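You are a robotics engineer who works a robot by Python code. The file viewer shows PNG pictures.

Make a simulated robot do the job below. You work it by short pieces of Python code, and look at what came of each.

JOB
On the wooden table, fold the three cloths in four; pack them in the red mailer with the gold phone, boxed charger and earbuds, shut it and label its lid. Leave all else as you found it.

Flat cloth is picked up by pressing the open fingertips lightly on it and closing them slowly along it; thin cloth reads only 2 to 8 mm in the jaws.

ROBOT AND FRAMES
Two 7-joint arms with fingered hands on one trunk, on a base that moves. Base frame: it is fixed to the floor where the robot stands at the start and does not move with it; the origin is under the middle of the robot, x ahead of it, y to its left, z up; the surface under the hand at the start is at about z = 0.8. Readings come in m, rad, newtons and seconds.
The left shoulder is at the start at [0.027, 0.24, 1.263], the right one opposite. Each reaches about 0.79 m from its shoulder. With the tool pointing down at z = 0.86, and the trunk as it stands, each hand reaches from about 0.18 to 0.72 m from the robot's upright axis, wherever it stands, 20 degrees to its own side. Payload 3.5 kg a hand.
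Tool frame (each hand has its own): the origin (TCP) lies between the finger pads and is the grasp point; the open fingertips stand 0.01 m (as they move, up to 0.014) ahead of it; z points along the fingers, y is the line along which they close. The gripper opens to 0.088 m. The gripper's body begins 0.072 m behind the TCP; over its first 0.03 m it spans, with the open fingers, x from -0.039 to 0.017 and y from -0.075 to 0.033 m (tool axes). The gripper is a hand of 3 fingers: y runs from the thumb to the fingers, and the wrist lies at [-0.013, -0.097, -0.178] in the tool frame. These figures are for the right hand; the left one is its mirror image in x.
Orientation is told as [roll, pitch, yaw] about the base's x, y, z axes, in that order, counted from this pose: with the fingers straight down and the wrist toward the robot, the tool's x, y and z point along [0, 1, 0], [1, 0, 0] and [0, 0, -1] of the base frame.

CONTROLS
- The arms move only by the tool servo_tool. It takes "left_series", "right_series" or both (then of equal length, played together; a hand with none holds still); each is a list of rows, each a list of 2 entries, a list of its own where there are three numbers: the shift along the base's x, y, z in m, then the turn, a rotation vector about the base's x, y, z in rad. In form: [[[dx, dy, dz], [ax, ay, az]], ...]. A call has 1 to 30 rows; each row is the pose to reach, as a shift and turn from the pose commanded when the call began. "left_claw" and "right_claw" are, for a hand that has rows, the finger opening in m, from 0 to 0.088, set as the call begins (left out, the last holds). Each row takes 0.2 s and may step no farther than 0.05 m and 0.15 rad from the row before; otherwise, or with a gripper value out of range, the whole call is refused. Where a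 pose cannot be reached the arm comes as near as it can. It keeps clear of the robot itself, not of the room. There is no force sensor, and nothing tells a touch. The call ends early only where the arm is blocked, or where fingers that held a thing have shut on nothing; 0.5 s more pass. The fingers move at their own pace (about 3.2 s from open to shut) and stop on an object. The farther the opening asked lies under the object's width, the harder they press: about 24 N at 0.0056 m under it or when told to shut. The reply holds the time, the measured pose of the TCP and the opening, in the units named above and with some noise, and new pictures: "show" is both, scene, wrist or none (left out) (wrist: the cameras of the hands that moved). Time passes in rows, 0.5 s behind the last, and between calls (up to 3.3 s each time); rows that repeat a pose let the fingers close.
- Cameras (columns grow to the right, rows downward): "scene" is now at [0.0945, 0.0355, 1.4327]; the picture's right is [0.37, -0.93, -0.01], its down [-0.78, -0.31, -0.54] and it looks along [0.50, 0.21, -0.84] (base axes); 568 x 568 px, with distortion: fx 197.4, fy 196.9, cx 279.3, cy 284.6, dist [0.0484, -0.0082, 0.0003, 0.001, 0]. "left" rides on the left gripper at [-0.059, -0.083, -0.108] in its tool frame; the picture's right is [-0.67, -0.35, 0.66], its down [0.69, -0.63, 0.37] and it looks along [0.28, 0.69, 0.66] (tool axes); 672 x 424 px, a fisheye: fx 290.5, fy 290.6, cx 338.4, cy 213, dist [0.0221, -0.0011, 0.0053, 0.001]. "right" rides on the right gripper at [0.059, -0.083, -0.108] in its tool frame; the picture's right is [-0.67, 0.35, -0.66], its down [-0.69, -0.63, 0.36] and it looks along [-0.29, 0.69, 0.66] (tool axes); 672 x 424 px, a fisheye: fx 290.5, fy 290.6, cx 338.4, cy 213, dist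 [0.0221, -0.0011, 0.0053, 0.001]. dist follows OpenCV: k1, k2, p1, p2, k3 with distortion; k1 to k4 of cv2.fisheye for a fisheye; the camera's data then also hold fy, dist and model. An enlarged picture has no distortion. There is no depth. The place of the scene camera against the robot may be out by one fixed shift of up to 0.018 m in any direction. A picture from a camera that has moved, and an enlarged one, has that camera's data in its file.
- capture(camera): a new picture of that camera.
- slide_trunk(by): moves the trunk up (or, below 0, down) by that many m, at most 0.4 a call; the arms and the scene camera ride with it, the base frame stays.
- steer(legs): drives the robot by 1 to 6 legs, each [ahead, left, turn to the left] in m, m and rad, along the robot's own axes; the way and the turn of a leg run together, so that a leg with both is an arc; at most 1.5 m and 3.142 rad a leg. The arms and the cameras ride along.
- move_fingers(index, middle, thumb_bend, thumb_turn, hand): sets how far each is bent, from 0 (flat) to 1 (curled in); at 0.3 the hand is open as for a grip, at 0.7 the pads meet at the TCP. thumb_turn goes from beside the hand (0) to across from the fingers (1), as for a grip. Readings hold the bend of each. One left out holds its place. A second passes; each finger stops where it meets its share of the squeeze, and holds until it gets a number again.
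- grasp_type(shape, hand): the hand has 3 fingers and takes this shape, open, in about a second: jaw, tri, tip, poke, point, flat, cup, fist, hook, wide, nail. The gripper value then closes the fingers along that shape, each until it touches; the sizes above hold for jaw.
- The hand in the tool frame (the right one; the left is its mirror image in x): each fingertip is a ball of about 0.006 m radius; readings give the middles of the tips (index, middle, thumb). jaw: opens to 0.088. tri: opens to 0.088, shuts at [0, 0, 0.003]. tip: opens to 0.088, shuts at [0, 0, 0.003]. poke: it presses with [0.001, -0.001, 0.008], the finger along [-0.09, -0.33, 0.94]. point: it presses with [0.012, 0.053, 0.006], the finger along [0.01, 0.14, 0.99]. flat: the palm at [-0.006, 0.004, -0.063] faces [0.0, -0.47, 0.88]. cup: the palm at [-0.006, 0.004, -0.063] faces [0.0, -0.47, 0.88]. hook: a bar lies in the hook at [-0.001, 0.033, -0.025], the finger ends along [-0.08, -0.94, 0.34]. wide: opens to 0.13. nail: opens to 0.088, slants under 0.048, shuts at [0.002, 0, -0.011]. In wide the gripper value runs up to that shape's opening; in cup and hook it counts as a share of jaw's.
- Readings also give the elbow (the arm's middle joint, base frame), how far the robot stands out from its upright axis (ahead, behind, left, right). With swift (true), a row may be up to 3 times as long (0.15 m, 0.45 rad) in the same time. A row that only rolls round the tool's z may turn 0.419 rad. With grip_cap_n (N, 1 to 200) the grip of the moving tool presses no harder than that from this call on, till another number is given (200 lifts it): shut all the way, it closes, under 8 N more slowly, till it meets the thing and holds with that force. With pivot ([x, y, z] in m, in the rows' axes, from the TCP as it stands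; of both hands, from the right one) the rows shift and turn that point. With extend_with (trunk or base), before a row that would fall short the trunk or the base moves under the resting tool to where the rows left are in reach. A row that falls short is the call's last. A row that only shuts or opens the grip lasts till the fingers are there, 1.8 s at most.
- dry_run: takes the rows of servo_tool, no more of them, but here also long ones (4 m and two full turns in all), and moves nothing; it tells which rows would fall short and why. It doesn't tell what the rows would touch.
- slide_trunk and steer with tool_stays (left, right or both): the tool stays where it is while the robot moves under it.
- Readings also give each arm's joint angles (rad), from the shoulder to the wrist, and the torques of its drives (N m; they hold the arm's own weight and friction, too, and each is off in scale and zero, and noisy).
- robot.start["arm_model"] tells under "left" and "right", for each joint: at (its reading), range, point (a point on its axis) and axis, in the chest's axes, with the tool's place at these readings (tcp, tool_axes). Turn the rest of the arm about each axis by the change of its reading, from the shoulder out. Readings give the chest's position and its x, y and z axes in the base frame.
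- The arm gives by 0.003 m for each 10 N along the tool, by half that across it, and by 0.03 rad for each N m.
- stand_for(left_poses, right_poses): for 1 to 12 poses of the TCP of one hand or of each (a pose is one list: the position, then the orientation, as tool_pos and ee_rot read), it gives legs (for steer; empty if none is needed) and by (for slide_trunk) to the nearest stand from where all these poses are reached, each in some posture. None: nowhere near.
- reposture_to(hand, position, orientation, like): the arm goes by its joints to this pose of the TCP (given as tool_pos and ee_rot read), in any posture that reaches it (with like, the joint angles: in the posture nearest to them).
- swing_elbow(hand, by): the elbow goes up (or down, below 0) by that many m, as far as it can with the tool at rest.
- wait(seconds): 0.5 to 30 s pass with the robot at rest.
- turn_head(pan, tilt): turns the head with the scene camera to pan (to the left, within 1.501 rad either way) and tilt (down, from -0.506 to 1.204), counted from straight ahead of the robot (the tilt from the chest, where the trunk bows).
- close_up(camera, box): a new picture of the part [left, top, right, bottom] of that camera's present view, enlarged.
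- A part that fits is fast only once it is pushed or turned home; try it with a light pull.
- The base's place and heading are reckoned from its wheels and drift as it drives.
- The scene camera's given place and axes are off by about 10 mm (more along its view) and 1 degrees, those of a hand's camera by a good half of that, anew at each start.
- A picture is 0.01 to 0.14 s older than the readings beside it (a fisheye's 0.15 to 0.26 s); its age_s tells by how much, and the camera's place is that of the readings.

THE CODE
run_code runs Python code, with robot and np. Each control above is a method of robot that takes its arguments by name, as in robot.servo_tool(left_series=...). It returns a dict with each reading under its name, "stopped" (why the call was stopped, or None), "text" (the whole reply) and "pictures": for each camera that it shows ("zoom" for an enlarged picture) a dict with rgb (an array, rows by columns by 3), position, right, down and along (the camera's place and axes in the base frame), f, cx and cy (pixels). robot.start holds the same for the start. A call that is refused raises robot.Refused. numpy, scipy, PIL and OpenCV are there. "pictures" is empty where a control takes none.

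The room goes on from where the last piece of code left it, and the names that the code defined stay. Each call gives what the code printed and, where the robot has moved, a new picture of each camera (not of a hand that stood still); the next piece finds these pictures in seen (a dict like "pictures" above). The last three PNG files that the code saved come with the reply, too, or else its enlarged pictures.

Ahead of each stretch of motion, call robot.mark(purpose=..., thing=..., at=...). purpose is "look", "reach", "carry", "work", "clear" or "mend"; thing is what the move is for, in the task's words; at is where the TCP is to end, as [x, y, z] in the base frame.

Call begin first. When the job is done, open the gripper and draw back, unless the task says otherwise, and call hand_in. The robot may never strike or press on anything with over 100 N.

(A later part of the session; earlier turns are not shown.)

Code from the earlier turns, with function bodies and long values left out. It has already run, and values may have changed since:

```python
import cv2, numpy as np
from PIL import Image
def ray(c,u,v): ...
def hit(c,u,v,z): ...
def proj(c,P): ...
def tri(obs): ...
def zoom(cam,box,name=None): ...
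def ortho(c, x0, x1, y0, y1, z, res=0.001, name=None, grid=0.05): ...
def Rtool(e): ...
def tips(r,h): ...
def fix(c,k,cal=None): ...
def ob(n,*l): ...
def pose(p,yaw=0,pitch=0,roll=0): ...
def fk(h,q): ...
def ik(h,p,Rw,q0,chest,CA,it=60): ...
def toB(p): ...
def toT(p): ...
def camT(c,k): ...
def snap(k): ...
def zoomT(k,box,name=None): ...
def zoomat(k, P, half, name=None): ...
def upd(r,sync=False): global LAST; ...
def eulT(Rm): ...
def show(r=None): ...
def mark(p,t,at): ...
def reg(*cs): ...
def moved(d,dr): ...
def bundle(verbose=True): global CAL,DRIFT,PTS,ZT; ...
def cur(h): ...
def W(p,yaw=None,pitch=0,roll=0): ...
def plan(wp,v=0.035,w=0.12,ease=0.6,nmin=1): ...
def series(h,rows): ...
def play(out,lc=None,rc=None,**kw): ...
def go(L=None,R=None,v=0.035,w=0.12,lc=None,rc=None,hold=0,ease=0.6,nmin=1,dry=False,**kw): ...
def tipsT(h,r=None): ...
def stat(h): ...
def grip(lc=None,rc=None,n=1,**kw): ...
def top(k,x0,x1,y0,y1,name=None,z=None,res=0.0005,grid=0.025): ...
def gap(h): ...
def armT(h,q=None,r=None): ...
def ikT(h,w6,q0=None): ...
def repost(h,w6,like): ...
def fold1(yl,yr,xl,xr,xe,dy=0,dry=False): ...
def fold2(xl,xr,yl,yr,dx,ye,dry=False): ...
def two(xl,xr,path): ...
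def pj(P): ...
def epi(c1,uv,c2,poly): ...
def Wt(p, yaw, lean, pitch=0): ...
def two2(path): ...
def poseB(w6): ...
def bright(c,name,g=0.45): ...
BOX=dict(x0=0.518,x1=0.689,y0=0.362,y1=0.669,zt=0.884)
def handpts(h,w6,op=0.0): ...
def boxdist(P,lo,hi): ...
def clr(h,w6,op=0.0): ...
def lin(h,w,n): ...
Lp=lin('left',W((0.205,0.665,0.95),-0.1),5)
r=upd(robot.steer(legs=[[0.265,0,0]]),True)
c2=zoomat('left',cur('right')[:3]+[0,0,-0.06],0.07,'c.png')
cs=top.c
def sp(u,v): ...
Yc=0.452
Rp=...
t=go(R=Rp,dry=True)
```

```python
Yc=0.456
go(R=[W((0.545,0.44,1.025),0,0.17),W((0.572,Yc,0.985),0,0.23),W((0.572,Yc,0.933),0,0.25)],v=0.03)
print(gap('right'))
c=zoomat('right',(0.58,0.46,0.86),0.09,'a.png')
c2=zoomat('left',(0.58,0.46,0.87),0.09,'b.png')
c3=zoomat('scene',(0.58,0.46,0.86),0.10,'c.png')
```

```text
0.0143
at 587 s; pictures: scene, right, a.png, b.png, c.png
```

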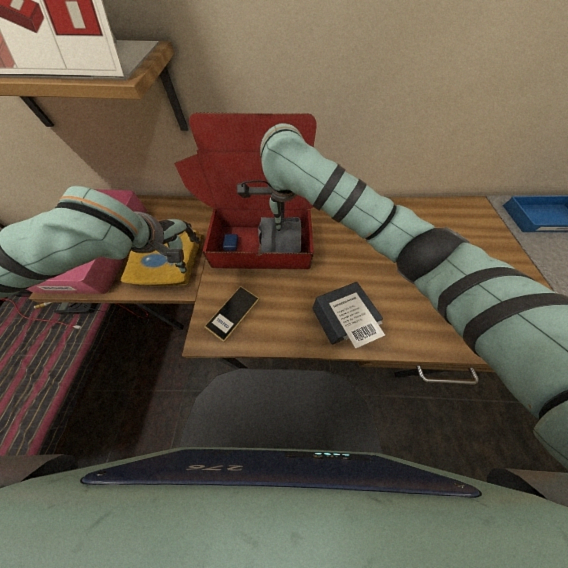

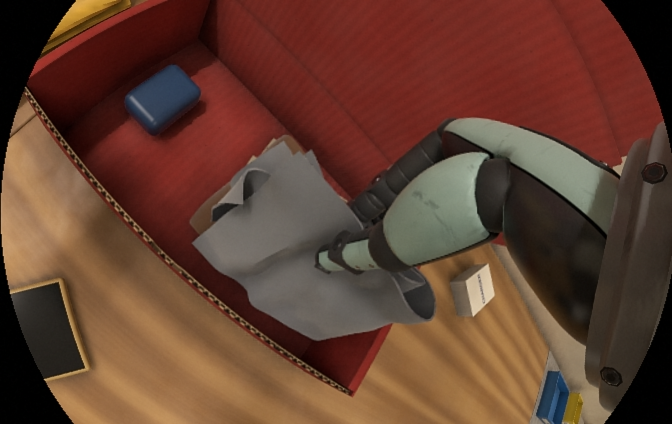

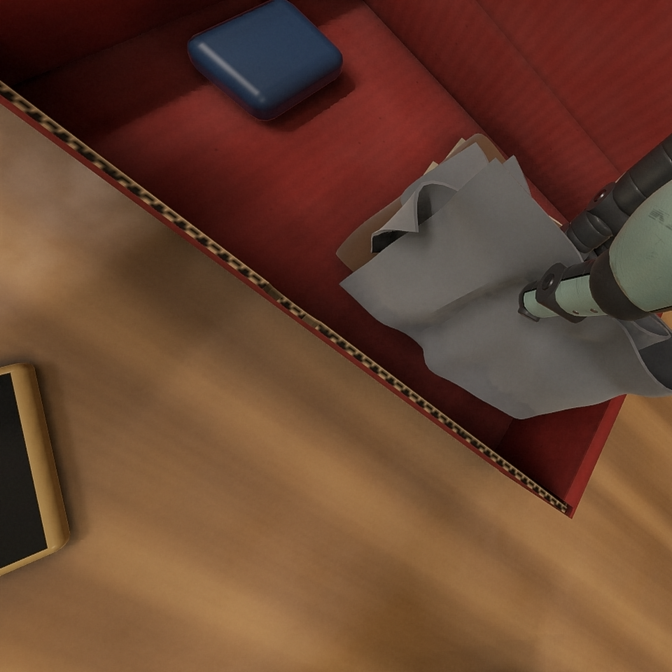

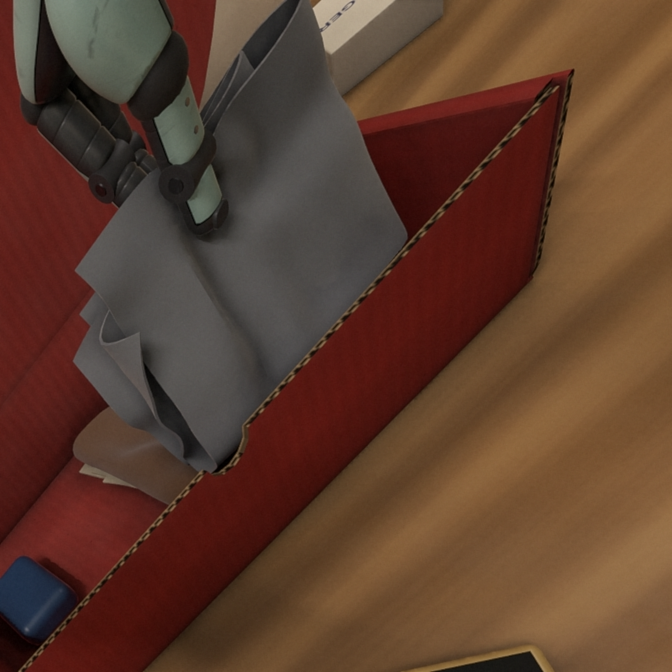

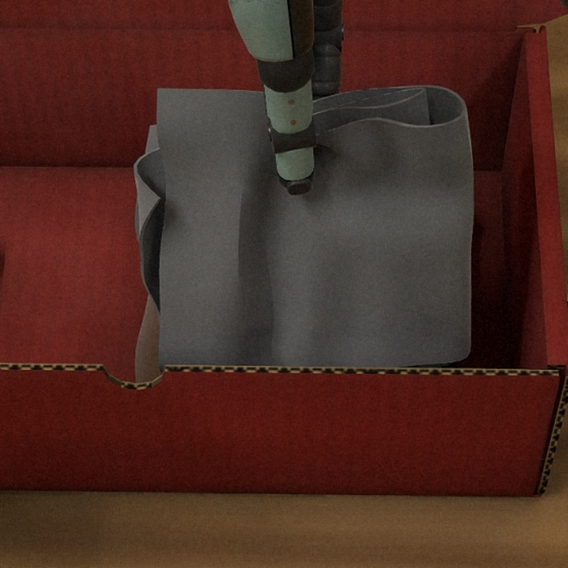

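```python
go(R=[W((0.581,Yc,0.919),0,0.25),W((0.601,Yc,0.902),0,0.21),W((0.622,Yc,0.879),0,0.15),W((0.636,Yc,0.856),0,0.07),W((0.642,Yc,0.841),0,0.02)],v=0.02)
stat('right'); print(gap('right'))
c=zoomat('right',(0.60,0.46,0.84),0.09,'a.png')
c2=zoomat('left',(0.60,0.46,0.85),0.09,'b.png')
c3=zoomat('scene',(0.60,0.46,0.85),0.10,'c.png')
```

```text
z cmd 0.8410 meas 0.8411 w 0.0 tips [[0.0031, 0.0055, 0.0038], [-0.0083, 0.0067, 0.0033], [-0.0003, -0.0074, 0.0044]] tau [9.62, 2.7, 4.4, 2.42, -0.21, 0.09, -0.05] eul [-0.002  0.023 -0.002]
0.0135
at 589 s; pictures: scene, right, a.png, b.png, c.png
```

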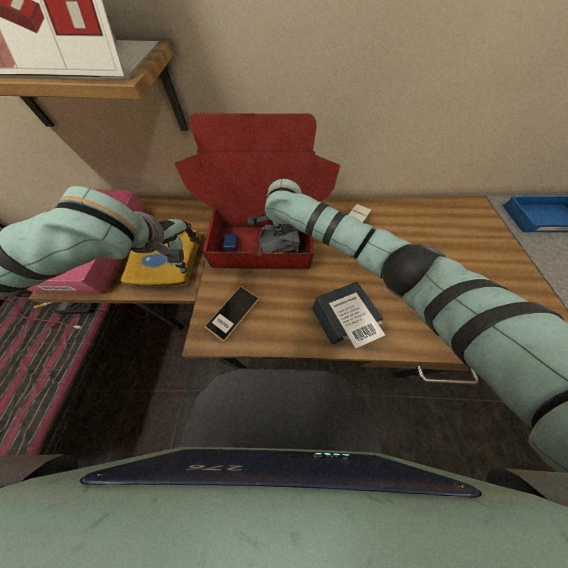

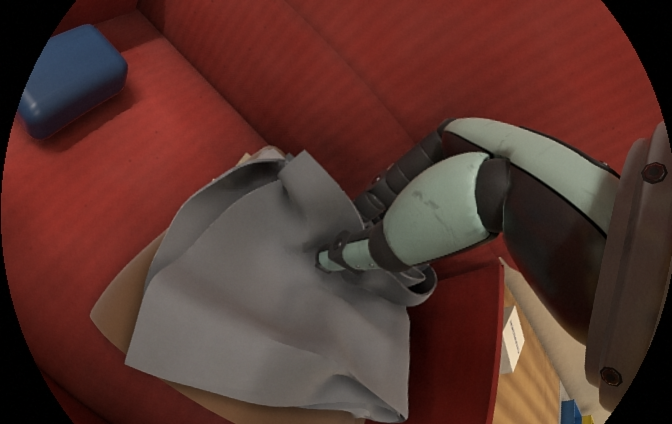

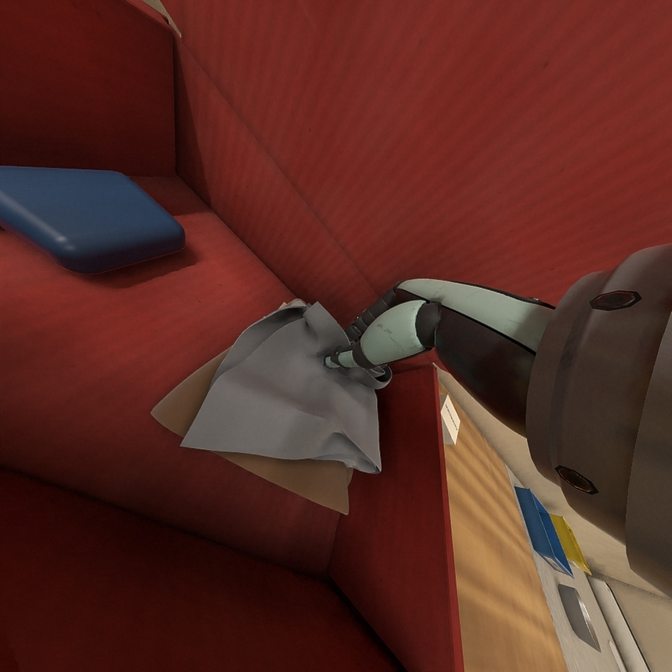

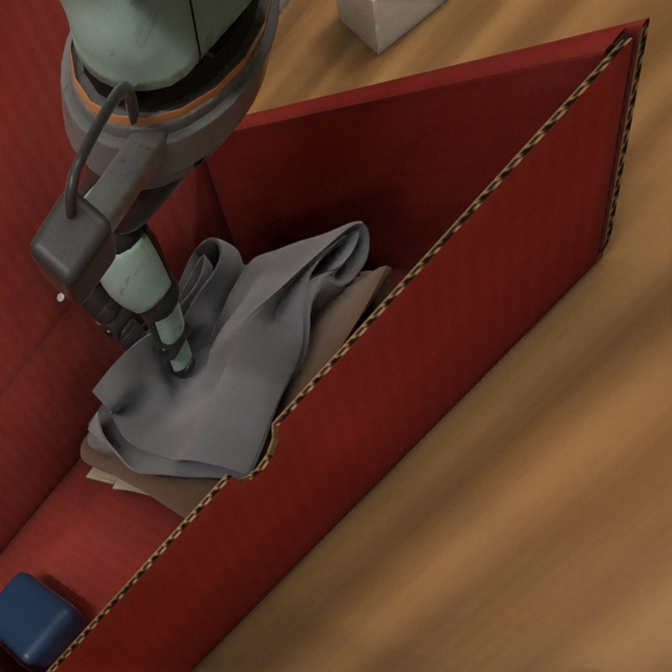

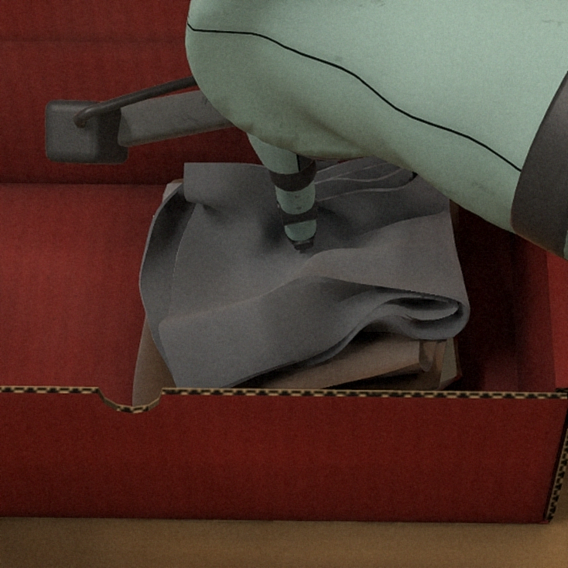

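```python
Rp=[W((0.645,Yc,0.850),0,-0.12),W((0.653,Yc,0.859),0,-0.3),W((0.652,Yc,0.878),0,-0.34),W((0.625,Yc-0.01,0.935),0,-0.2)]
for w in Rp: print(np.round(w,3),clr('right',w,0.022))
t=go(R=Rp,dry=True)
if 'every row' in t:
    mark('clear','grey cloth',(0.625,0.446,0.935))
    grip(rc=0.02)
    go(R=Rp,v=0.025,w=0.1)
    top('right',0.51,0.71,0.35,0.58,'a.png',z=0.84,res=0.0003)
    c2=zoomat('left',(0.60,0.46,0.85),0.09,'b.png')
    c3=zoomat('scene',(0.60,0.46,0.85),0.10,'c.png')
```

```text
[ 0.645  0.456  0.85   0.    -0.12   0.   ] {'front': 0.049, 'back': 0.003, 'right': 0.056, 'left': 0.132}
[ 0.653  0.456  0.859  0.    -0.3    0.   ] {'front': 0.04, 'back': 0.004, 'right': 0.056, 'left': 0.127}
[ 0.652  0.456  0.878  0.    -0.34   0.   ] {'front': 0.051, 'back': 0.007, 'right': 0.066, 'left': 0.132}
[ 0.625  0.446  0.935  0.    -0.2    0.   ] {'front': 0.091, 'back': 0.027, 'right': 0.078, 'left': 0.185}
6 rows: every row is in reach
right fingertips at the last pose, as now bent (base frame): [[0.661, 0.192, 0.932], [0.663, 0.18, 0.933], [0.648, 0.186, 0.93]]
at 592 s; pictures: scene, right, a.png, b.png, c.png
```

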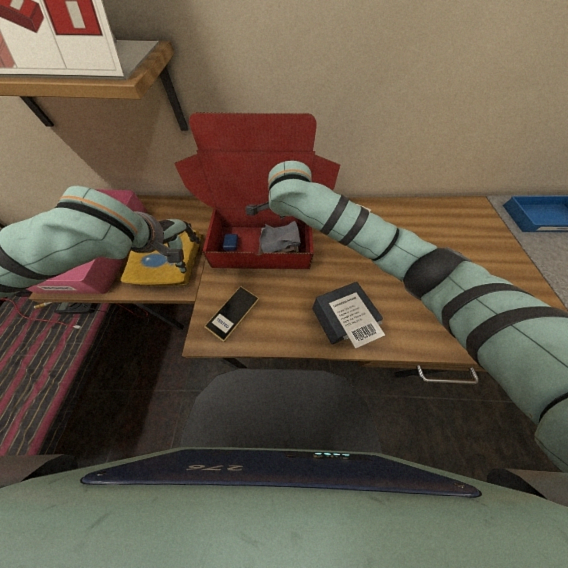

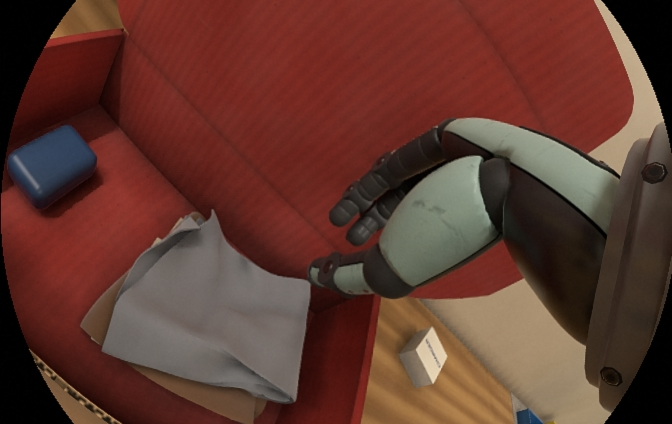

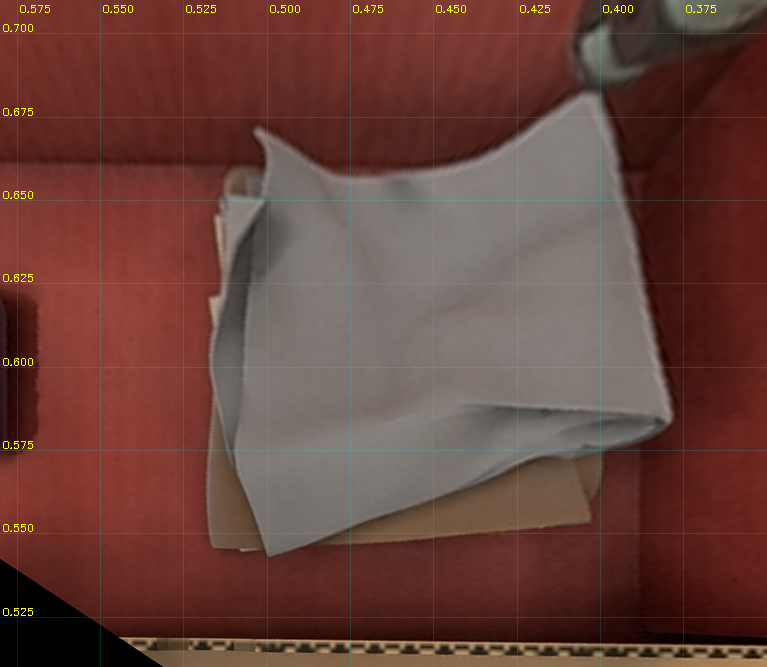

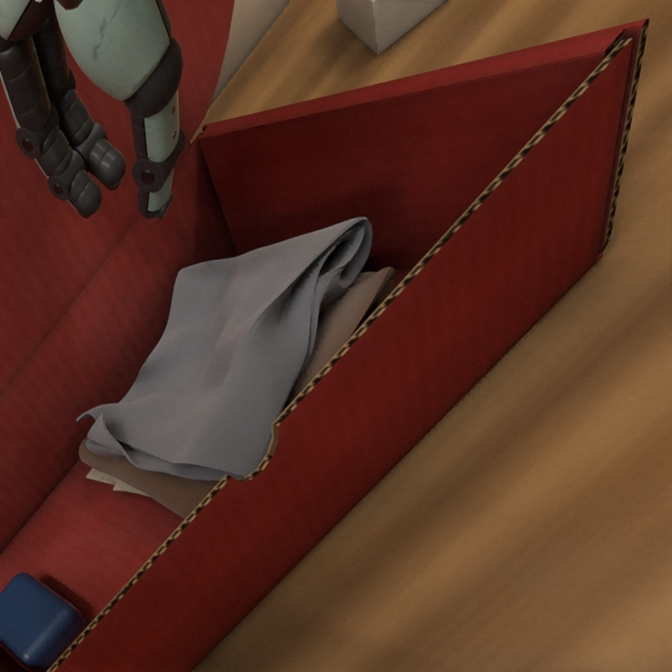

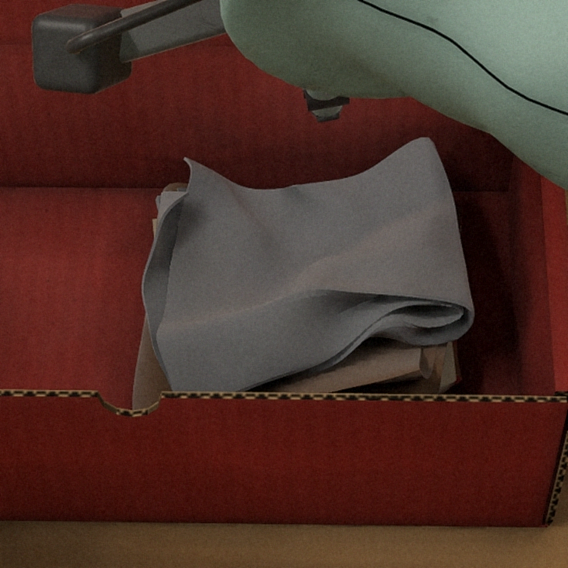

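```python
cr=top.c; Pr=top.P
def rp(u,v): return proj(cr,[Pr(u,v)])[0]
for name,a,b,s in [('FR',(670,420),(366,222),(471,310)),('BR',(595,92),(182,270),(430,138)),('BL',(257,129),(79,418),(186,158))]:
    print(name,tri([(cr,*rp(*a)),(c2,*b),(c3,*s)]))
cA=zoomat('right',(0.741,0.186,0.815),0.06,'a.png')
cB=zoomat('scene',(0.741,0.186,0.815),0.06,'b.png')
top('left',0.27,0.48,0.48,0.69,'c.png',z=0.809,res=0.0003)
```

```text
FR (array([0.5794, 0.3908, 0.8534]), [0.0023589934841550613, 0.002043838024078036, 0.000401460603668735])
BR (array([0.6838, 0.4021, 0.8387]), [0.0012963317268336768, 0.000995216853416211, 0.0003225178804552077])
BL (array([0.672 , 0.5029, 0.839 ]), [0.0001758442325307663, 0.0004015496730831836, 0.00023597867247092725])
at 592 s; pictures: a.png, b.png, c.png
```

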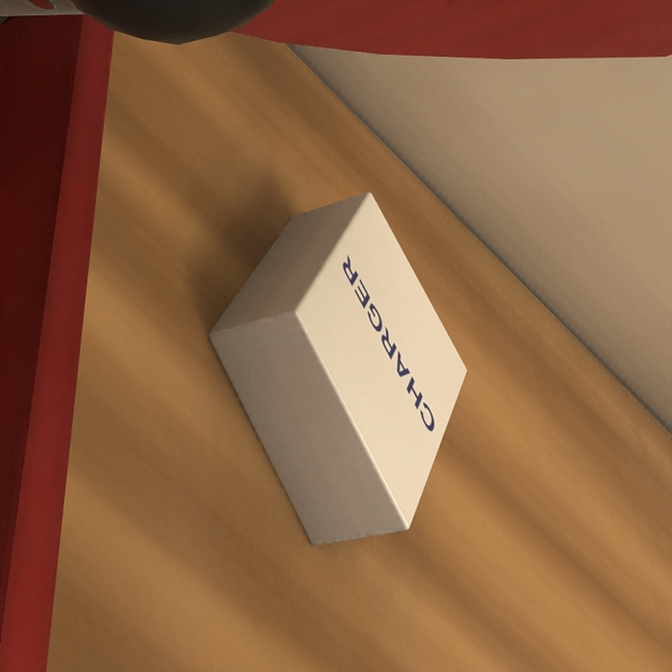

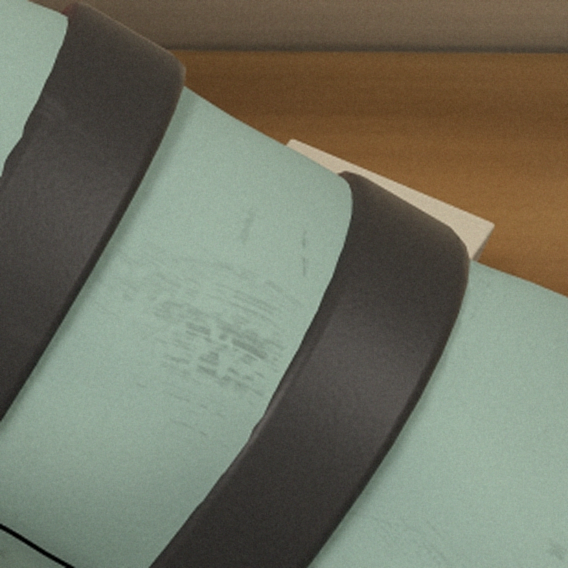

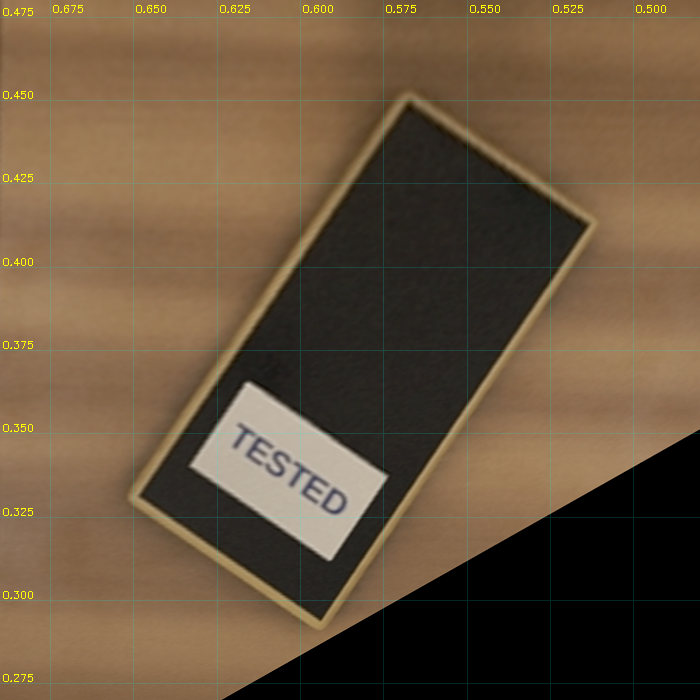

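```python
for z in (0.825,0.83):
    P=np.array([hit(cA,u,v,z) for u,v in [(371,192),(297,313),(408,529),(467,371)]]); print(np.round(P,4),P.mean(0),[round(np.linalg.norm(P[i]-P[(i+1)%4]),4) for i in range(4)])
print([np.round(hit(cA,u,v,0.8),4) for u,v in [(297,216),(209,333),(313,545)]])
print(tri([(cA,371,192),(cB,290,140)]),tri([(cA,467,371),(cB,493,224)]))
print('wall foot',hit(cA,500,265,0.8),hit(cA,660,420,0.8))
for p in (0,-0.05,-0.1):
    for X in (0.606,0.612): print(p,X,clr('right',W((X,0.562,0.8185),0,p),0.088))
```

```text
[[0.7801 0.1726 0.825 ]
 [0.7189 0.2141 0.825 ]
 [0.6877 0.1685 0.825 ]
 [0.7487 0.1269 0.825 ]] [0.7339 0.1705 0.825 ] [np.float64(0.074), np.float64(0.0552), np.float64(0.0738), np.float64(0.0555)]
[[0.7733 0.1812 0.83  ]
 [0.7136 0.2216 0.83  ]
 [0.6833 0.1772 0.83  ]
 [0.7427 0.1367 0.83  ]] [0.7282 0.1792 0.83  ] [np.float64(0.072), np.float64(0.0537), np.float64(0.0718), np.float64(0.054)]
[array([0.7776, 0.1751, 0.8   ]), array([0.7169, 0.218 , 0.8   ]), array([0.6853, 0.1726, 0.8   ])]
(array([0.7733, 0.1817, 0.8307]), [0.0006245284585109412, 0.0006245284585110456]) (array([0.7427, 0.1376, 0.831 ]), [0.0007471384219940673, 0.0007471384219940111])
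wall foot [0.8387 0.0404 0.8   ] [ 0.8404 -0.0805  0.8   ]
0 0.606 {'front': 0.011, 'back': 0.018, 'right': 0.145, 'left': 0.039}
0 0.612 {'front': 0.016, 'back': 0.012, 'right': 0.145, 'left': 0.039}
-0.05 0.606 {'front': 0.006, 'back': 0.02, 'right': 0.144, 'left': 0.035}
-0.05 0.612 {'front': 0.012, 'back': 0.014, 'right': 0.144, 'left': 0.035}
-0.1 0.606 {'front': 0.002, 'back': 0.021, 'right': 0.142, 'left': 0.031}
-0.1 0.612 {'front': 0.008, 'back': 0.015, 'right': 0.142, 'left': 0.031}
at 592 s; pictures: none, as the robot has not moved
```

```python
def front(k,X,y0,y1,z0,z1,name,res=0.0006,c=None,tilt=0.0):
    c=c or snap(k)
    ys=np.arange(y1,y0,-res); zs=np.arange(z1,z0,-res); Yg,Zg=np.meshgrid(ys,zs)
    Pts=np.stack([X+tilt*(Zg-0.883),Yg,Zg],-1).reshape(-1,3)
    q=proj(c,Pts).reshape(len(zs),len(ys),2).astype(np.float32)
    im=cv2.remap(c['rgb'],q[...,0],q[...,1],cv2.INTER_CUBIC); im=(255*(im/255.)**0.7).astype(np.uint8); ov=im.copy()
    for z in np.arange(np.ceil(z0/0.025)*0.025,z1,0.025):
        v=int((z1-z)/res); cv2.line(ov,(0,v),(im.shape[1],v),(0,255,255),1)
    for y in np.arange(np.ceil(y0/0.025)*0.025,y1,0.025):
        u=int((y1-y)/res); cv2.line(ov,(u,0),(u,im.shape[0]),(0,255,255),1)
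    im=cv2.addWeighted(im,0.85,ov,0.15,0)
    for z in np.arange(np.ceil(z0/0.025)*0.025,z1,0.025): cv2.putText(im,'%.3f'%z,(2,int((z1-z)/res)-2),0,0.35,(255,255,0),1)
    for y in np.arange(np.ceil(y0/0.05)*0.05,y1,0.05): cv2.putText(im,'%.2f'%y,(int((y1-y)/res)+2,12),0,0.35,(255,255,0),1)
    Image.fromarray(im).save(name); return c
cz=zoomat('scene',(0.695,0.515,0.98),0.24)
front('scene',0.695,0.25,0.78,0.85,1.17,'a.png',c=cz)
front('right',0.695,0.25,0.78,0.85,1.17,'b.png')
front('left',0.695,0.25,0.78,0.85,1.17,'c.png')
```

```text
at 592 s; pictures: a.png, b.png, c.png
```

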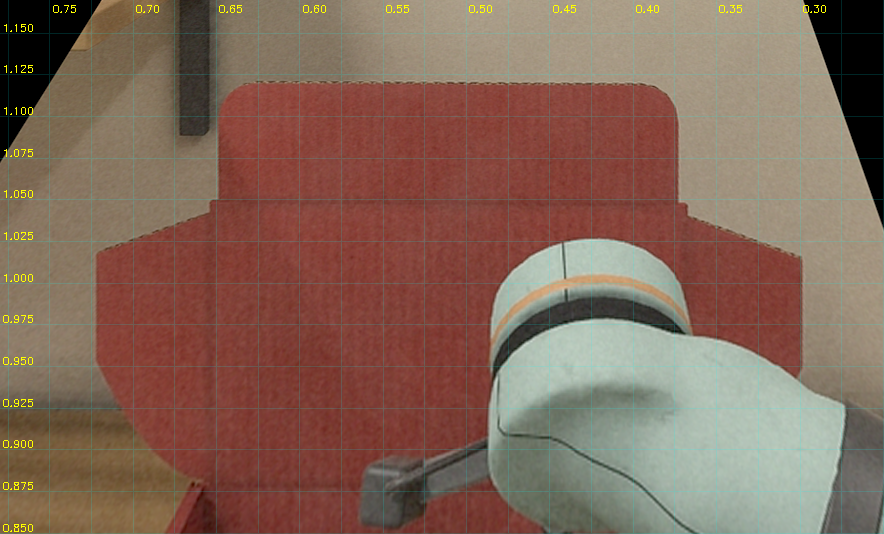

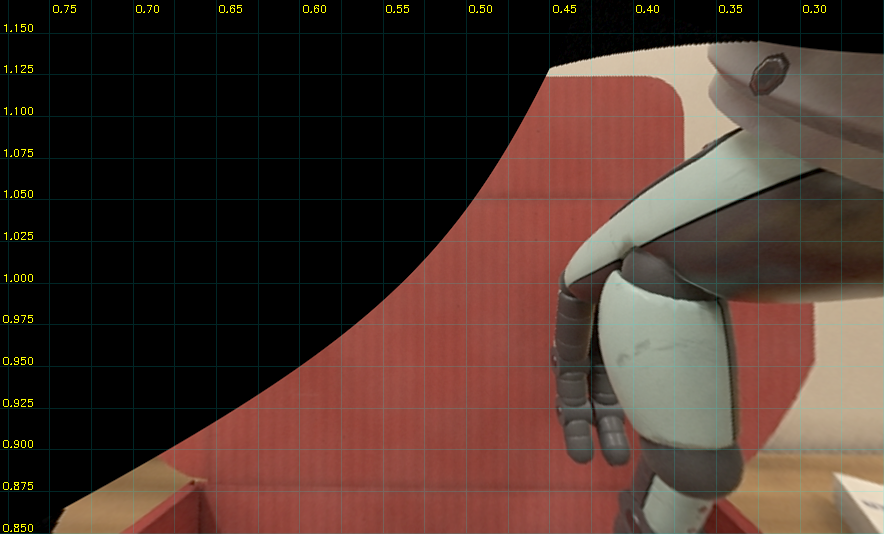

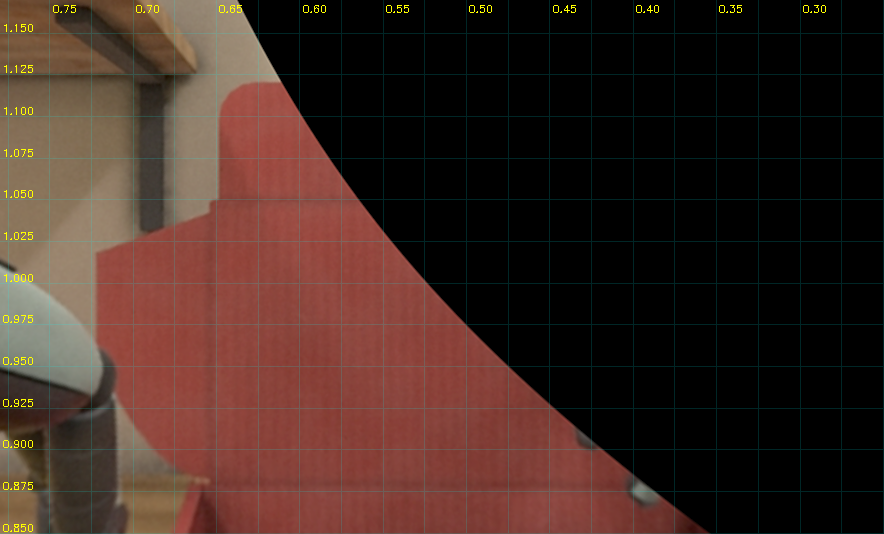

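```python
LIDP=np.array([(0.362,0.883),(0.335,0.9),(0.299,0.953),(0.299,1.017),(0.369,1.045),(0.373,1.12),(0.648,1.12),(0.655,1.045),(0.722,1.017),(0.722,0.953),(0.69,0.9),(0.665,0.883)])
def liddist(h,w6,op):
    P=handpts(h,w6,op); cnt=(LIDP*1e4).astype(np.float32).reshape(-1,1,2)
    d=np.array([max(0,-cv2.pointPolygonTest(cnt,(float(p[1]*1e4),float(p[2]*1e4)),True))/1e4 for p in P])
    return round(float(np.hypot(d,P[:,0]-0.695).min()),3)
YC=-0.595; LE=0.25
Rp=[Wt((0.59,0.36,0.945),-0.15,0.05,-0.1),Wt((0.62,0.22,0.92),-0.45,0.2,-0.05),Wt((0.70,0.172,0.88),YC,LE,0),Wt((0.729,0.175,0.853),YC,LE,0),Wt((0.730,0.176,0.816),YC,LE,0)]
o=plan({'right':Rp})['right']; print([liddist('right',w,0.088) for w in o])
t=go(R=Rp,dry=True)
Rq=[Wt((0.728,0.174,0.855),YC,LE,0),Wt((0.66,0.19,0.91),-0.45,LE,0),Wt((0.59,0.32,0.945),-0.15,LE,0),Wt((0.595,0.50,0.945),0,LE,0),Wt((0.61,0.562,0.91),0,LE,0),Wt((0.61,0.562,0.82),0,LE,0)]
t=go(R=Rp+Rq,dry=True)
print(clr('right',Rq[-1],0.088))
for w in (Rp[-1],Rq[-1]):
    q,e=ikT('right',w,np.array(LAST['right_joint angles'])); print(np.round(q,2),e,np.round(armT('right',q)[3],3))
```

```text
[0.022, 0.032, 0.041, 0.045, 0.042, 0.046, 0.076, 0.105, 0.088, 0.062, 0.046, 0.034, 0.033, 0.038]
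14 rows: every row is in reach
right fingertips at the last pose, as now bent (base frame): [[0.802, -0.073, 0.814], [0.795, -0.085, 0.811], [0.77, -0.062, 0.813]]
35 rows: every row is in reach
right fingertips at the last pose, as now bent (base frame): [[0.643, 0.309, 0.818], [0.645, 0.296, 0.815], [0.611, 0.301, 0.817]]
{'front': 0.013, 'back': 0.014, 'right': 0.111, 'left': 0.068}
[ 1.02  0.54 -0.7   0.86  0.77 -1.08  1.47] 7.596178612283177e-05 [0.343 0.116 1.032]
[ 1.12  0.03 -0.95  0.99  0.68 -1.22  1.57] 0.00013816217342354427 [0.343 0.276 1.015]
at 592 s; pictures: scene
```

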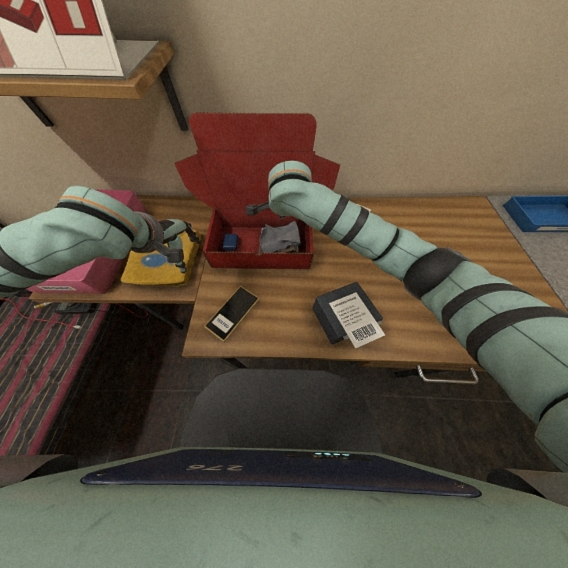

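```python
mark('reach','boxed charger',(0.730,0.176,0.816))
go(R=Rp[:-1],rc=0.088,v=0.04)
stat('right'); print(tipsT('right'))
cA=zoomat('right',(0.73,0.176,0.825),0.06,'a.png')
top('right',0.66,0.80,0.10,0.25,'b.png',z=0.831,res=0.00025)
for yaw in (0.974,-2.168):
    t=go(L=[W((0.40,0.60,0.90),yaw/2),W((0.3715,0.581,0.85),yaw),W((0.3715,0.581,0.81),yaw)],dry=True)
```

```text
z cmd 0.8530 meas 0.8535 w 0.0824 tips [[0.0056, 0.05, 0.0027], [-0.0092, 0.0498, 0.0028], [-0.0002, -0.0501, 0.0008]] tau [10.09, 6.34, 3.68, 2.8, -0.23, 0.16, -0.05] eul [ 0.248  0.004 -0.595]
[[0.7737 0.1514 0.8521]
 [0.7655 0.1397 0.8483]
 [0.6874 0.2025 0.8529]]
14 rows: left hand would fall short: row 10, 11 (row 10: the arm would meet the robot's body; short by 0.004 m and 0.035 rad; another posture of the arm reaches the last pose; with extend_with the robot looks for a place from which the rows are in reach)
left fingertips at the last pose, as now bent (base frame): [[0.413, 0.33, 0.805], [0.4, 0.339, 0.806], [0.367, 0.257, 0.808]]
26 rows: every row is in reach
left fingertips at the last pose, as now bent (base frame): [[0.365, 0.263, 0.805], [0.377, 0.254, 0.806], [0.41, 0.336, 0.808]]
at 595 s; pictures: scene, right, a.png, b.png
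```

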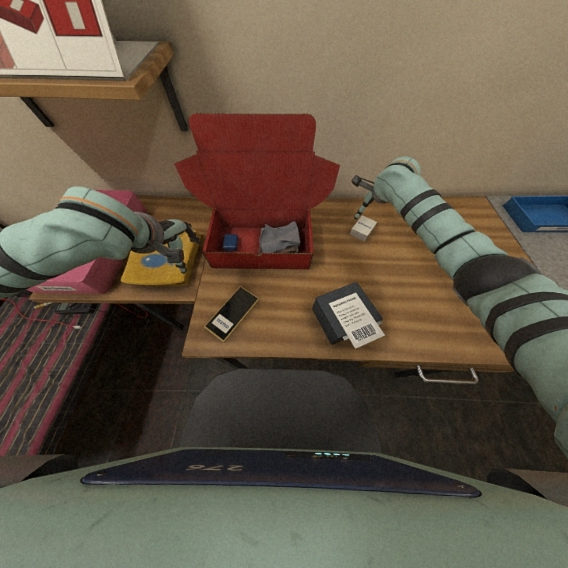

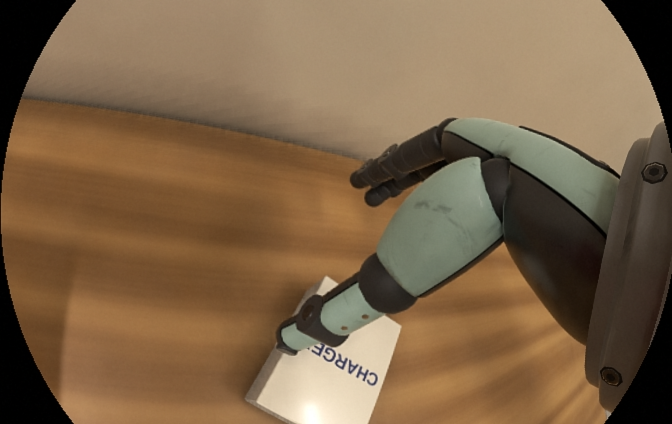

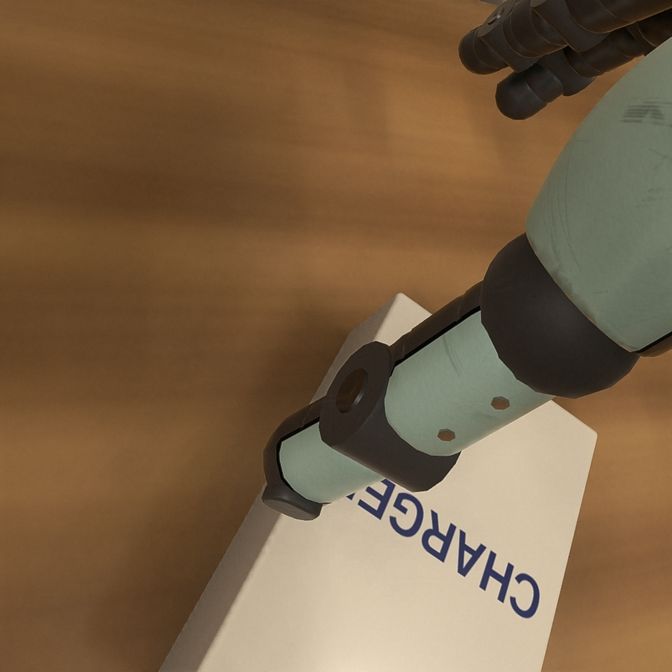

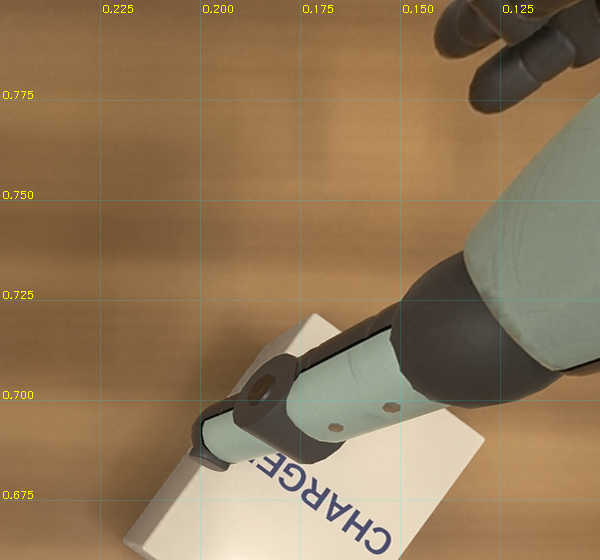

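```python
cB=zoomat('scene',(0.68,0.17,0.825),0.07,'a.png')
top('right',0.61,0.77,0.09,0.25,'b.png',z=0.831,res=0.00025)
top('scene',0.61,0.77,0.09,0.25,'c.png',z=0.831,res=0.00025)
```

```text
at 595 s; pictures: a.png, b.png, c.png
```

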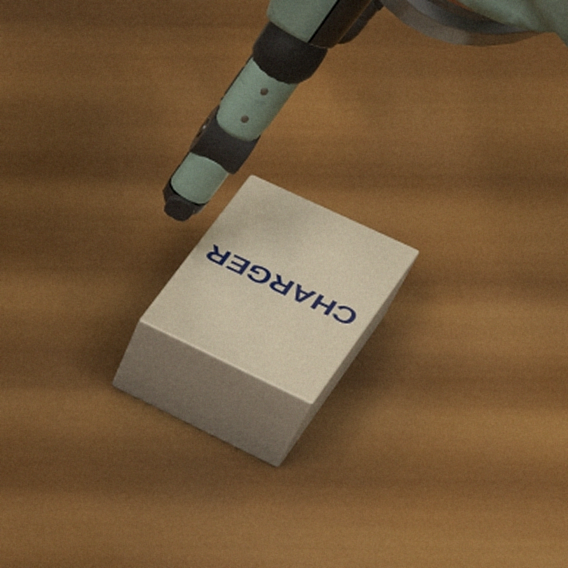

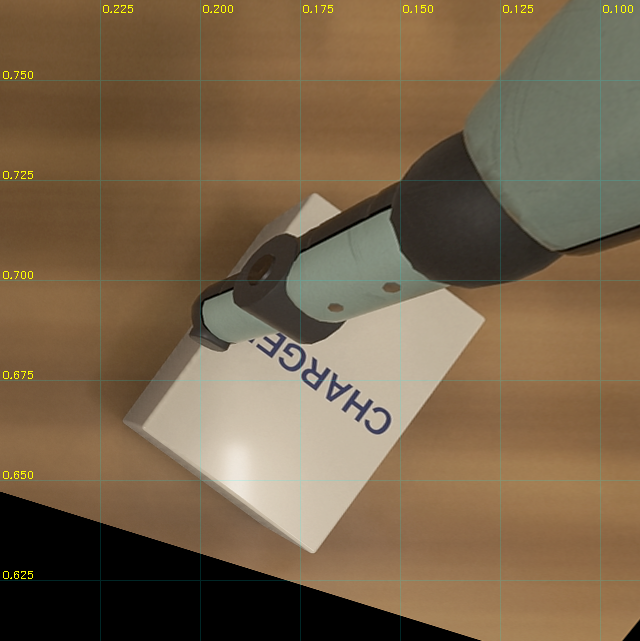

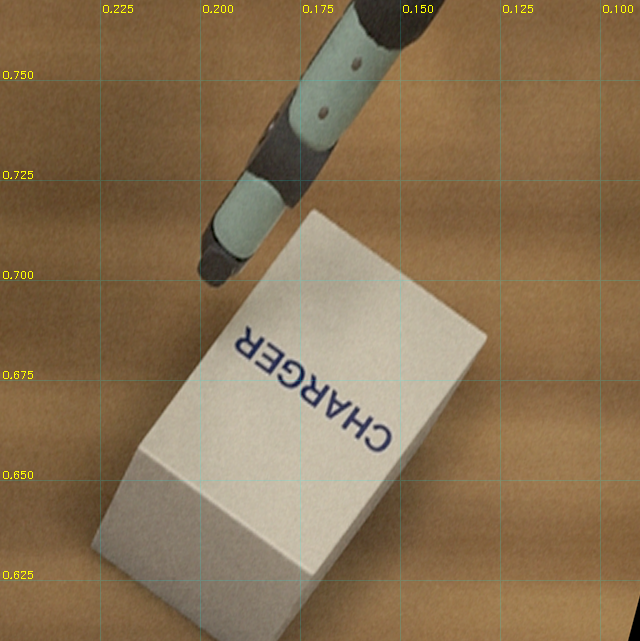

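```python
YC=-0.634
mark('reach','boxed charger',(0.676,0.1715,0.816))
go(R=[Wt((0.69,0.172,0.854),YC,LE,0),Wt((0.6765,0.1715,0.846),YC,LE,0)],v=0.03)
top('right',0.61,0.77,0.09,0.25,'b.png',z=0.829,res=0.00025)
top('scene',0.61,0.77,0.09,0.25,'c.png',z=0.829,res=0.00025)
print(tipsT('right'))
```

```text
[[0.7206 0.1462 0.8448]
 [0.7119 0.1348 0.841 ]
 [0.6365 0.2008 0.8456]]
at 596 s; pictures: scene, right, b.png, c.png
```

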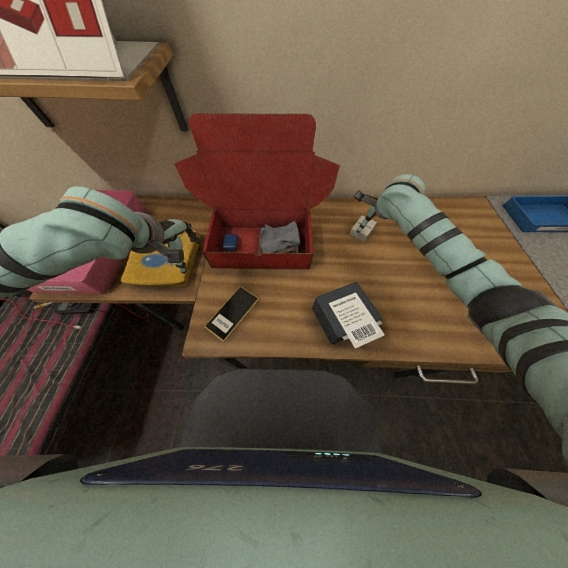

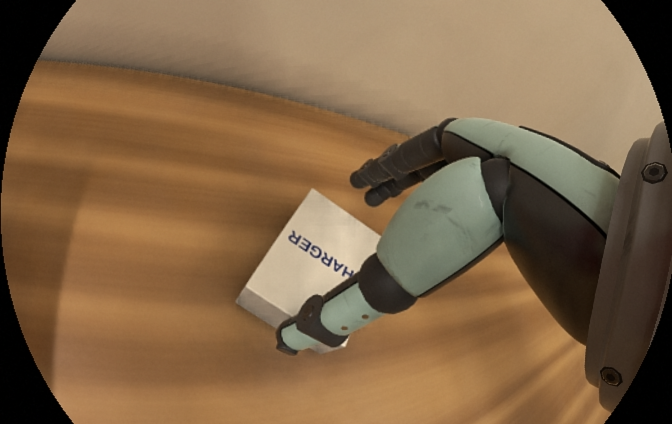

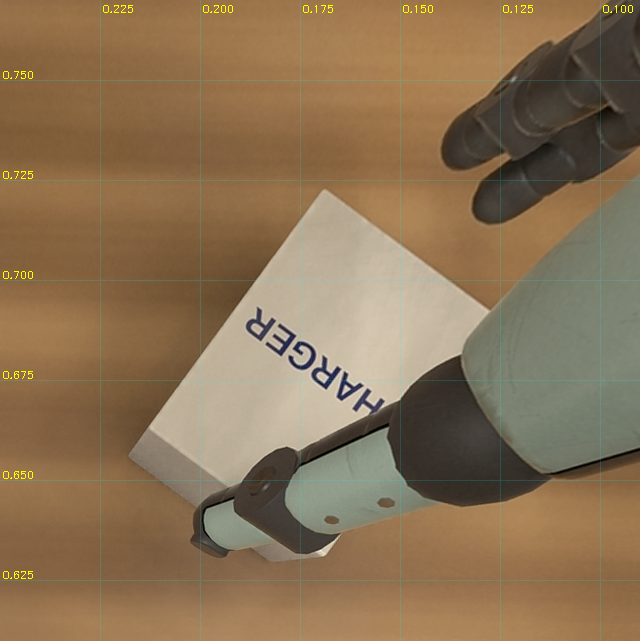

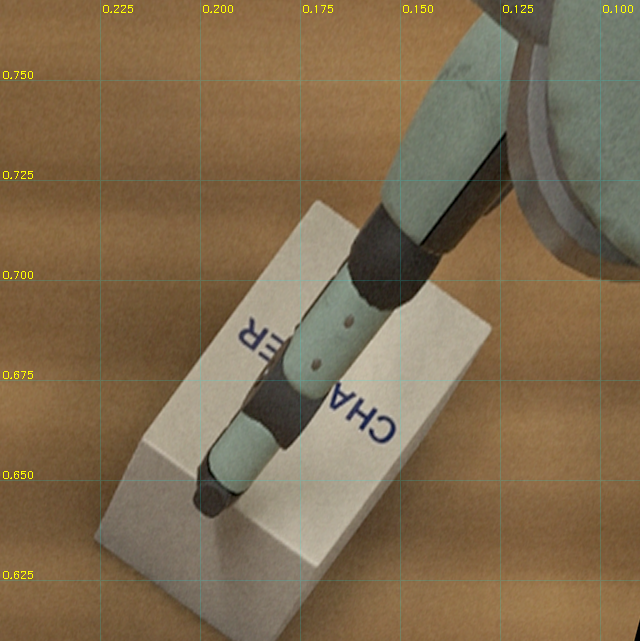

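```python
go(R=[Wt((0.677,0.170,0.817),YC,LE,0)],v=0.025)
grip(rc=0.0,n=1,grip_cap_n=7); stat('right'); print(gap('right'))
c=zoomat('right',(0.677,0.17,0.82),0.055,'a.png')
```

```text
z cmd 0.8170 meas 0.8171 w 0.072 tips [[0.0056, 0.0439, 0.0034], [-0.0093, 0.042, 0.0037], [-0.0005, -0.0417, 0.0039]] tau [9.31, 5.81, 4.31, 2.96, -0.25, 0.13, -0.12] eul [ 0.248  0.003 -0.635]
0.0846
at 599 s; pictures: scene, right, a.png
```

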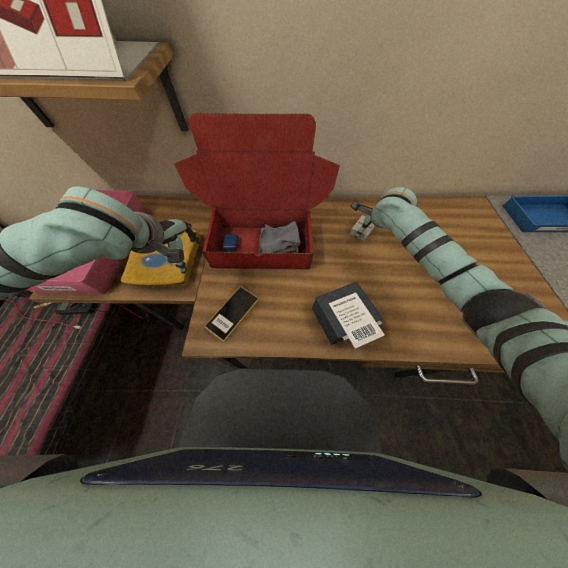

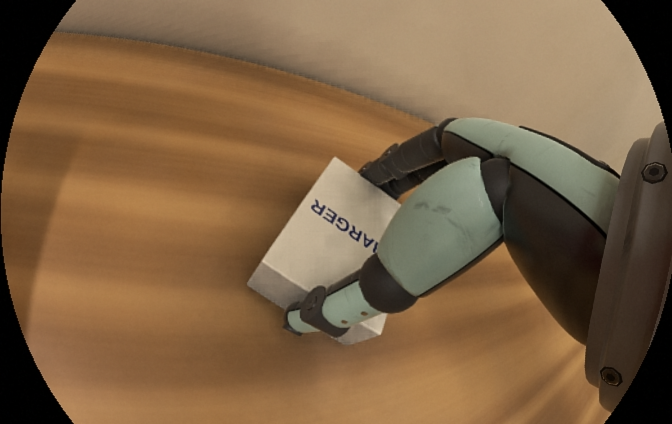

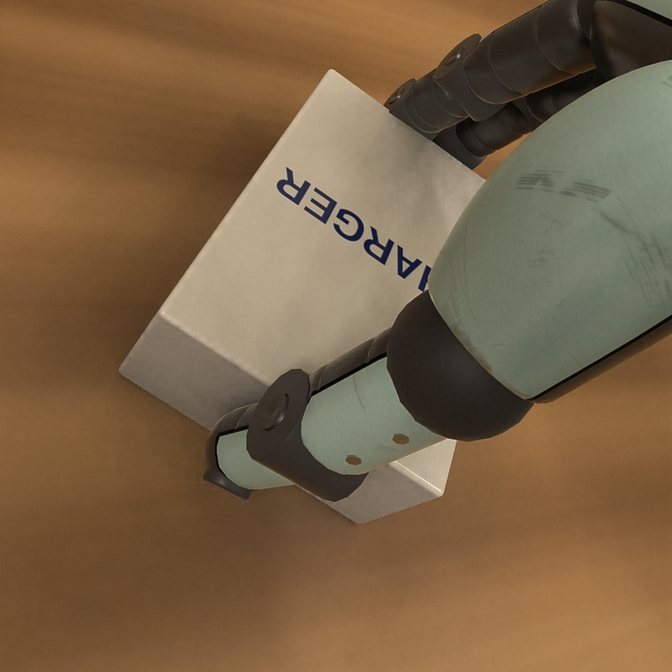

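```python
Rq=[Wt((0.674,0.17,0.86),YC,LE,0),Wt((0.63,0.21,0.925),-0.45,LE,0),Wt((0.59,0.34,0.945),-0.15,LE,0),Wt((0.595,0.50,0.945),0,LE,0),Wt((0.61,0.56,0.895),0,LE,0)]
Lq=lin('left',W((0.50,0.80,0.99),-0.3,-0.2),5)
o=plan({'right':Rq})['right']; print([liddist('right',w,0.075) for w in o])
t=go(R=Rq,L=Lq,dry=True)
PY=0.974
Rr=[Wt((0.61,0.56,0.82),0,LE,0),Wt((0.60,0.56,0.93),0,LE,0),W((0.45,0.57,0.92),0.6),W((0.3715,0.581,0.85),PY),W((0.3715,0.581,0.81),PY)]
t=go(R=Rq+Rr,L=Lq+[Lq[-1]]*5,dry=True)
```

```text
[0.066, 0.067, 0.071, 0.086, 0.11, 0.083, 0.056, 0.045, 0.048, 0.047, 0.045, 0.044, 0.042, 0.04, 0.035, 0.03, 0.026]
17 rows: every row is in reach
left fingertips at the last pose, as now bent (base frame): [[0.534, 0.514, 0.993], [0.539, 0.529, 0.995], [0.452, 0.536, 0.979]]
right fingertips at the last pose, as now bent (base frame): [[0.67, 0.31, 0.892], [0.671, 0.296, 0.89], [0.586, 0.297, 0.892]]
37 rows: every row is in reach
left fingertips at the last pose, as now bent (base frame): [[0.534, 0.514, 0.993], [0.539, 0.529, 0.995], [0.452, 0.536, 0.979]]
right fingertips at the last pose, as now bent (base frame): [[0.405, 0.338, 0.806], [0.417, 0.33, 0.807], [0.369, 0.261, 0.807]]
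at 599 s; pictures: scene
```

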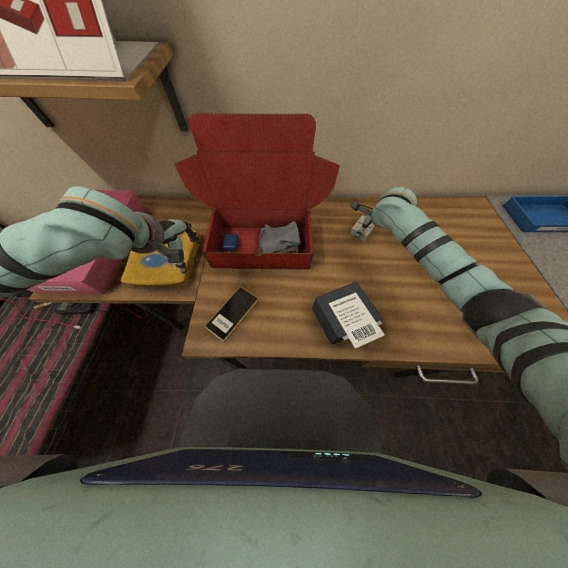

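```python
mark('carry','boxed charger',(0.61,0.56,0.821))
go(R=Rq,L=Lq,v=0.04)
stat('right')
top('right',0.51,0.71,0.46,0.68,'a.png',z=0.82,res=0.0003)
top('right',0.53,0.69,0.48,0.64,'b.png',z=0.895+0.012,res=0.0003)
c3=zoomat('scene',(0.60,0.56,0.86),0.10,'c.png')
```

```text
z cmd 0.8950 meas 0.8950 w 0.0716 tips [[0.0055, 0.0437, 0.0037], [-0.0093, 0.042, 0.0037], [-0.0006, -0.0417, 0.0028]] tau [9.72, 0.88, 4.29, 3.23, -0.21, 0.15, -0.06] eul [ 0.246  0.002 -0.002]
at 603 s; pictures: scene, right, left, a.png, b.png, c.png
```

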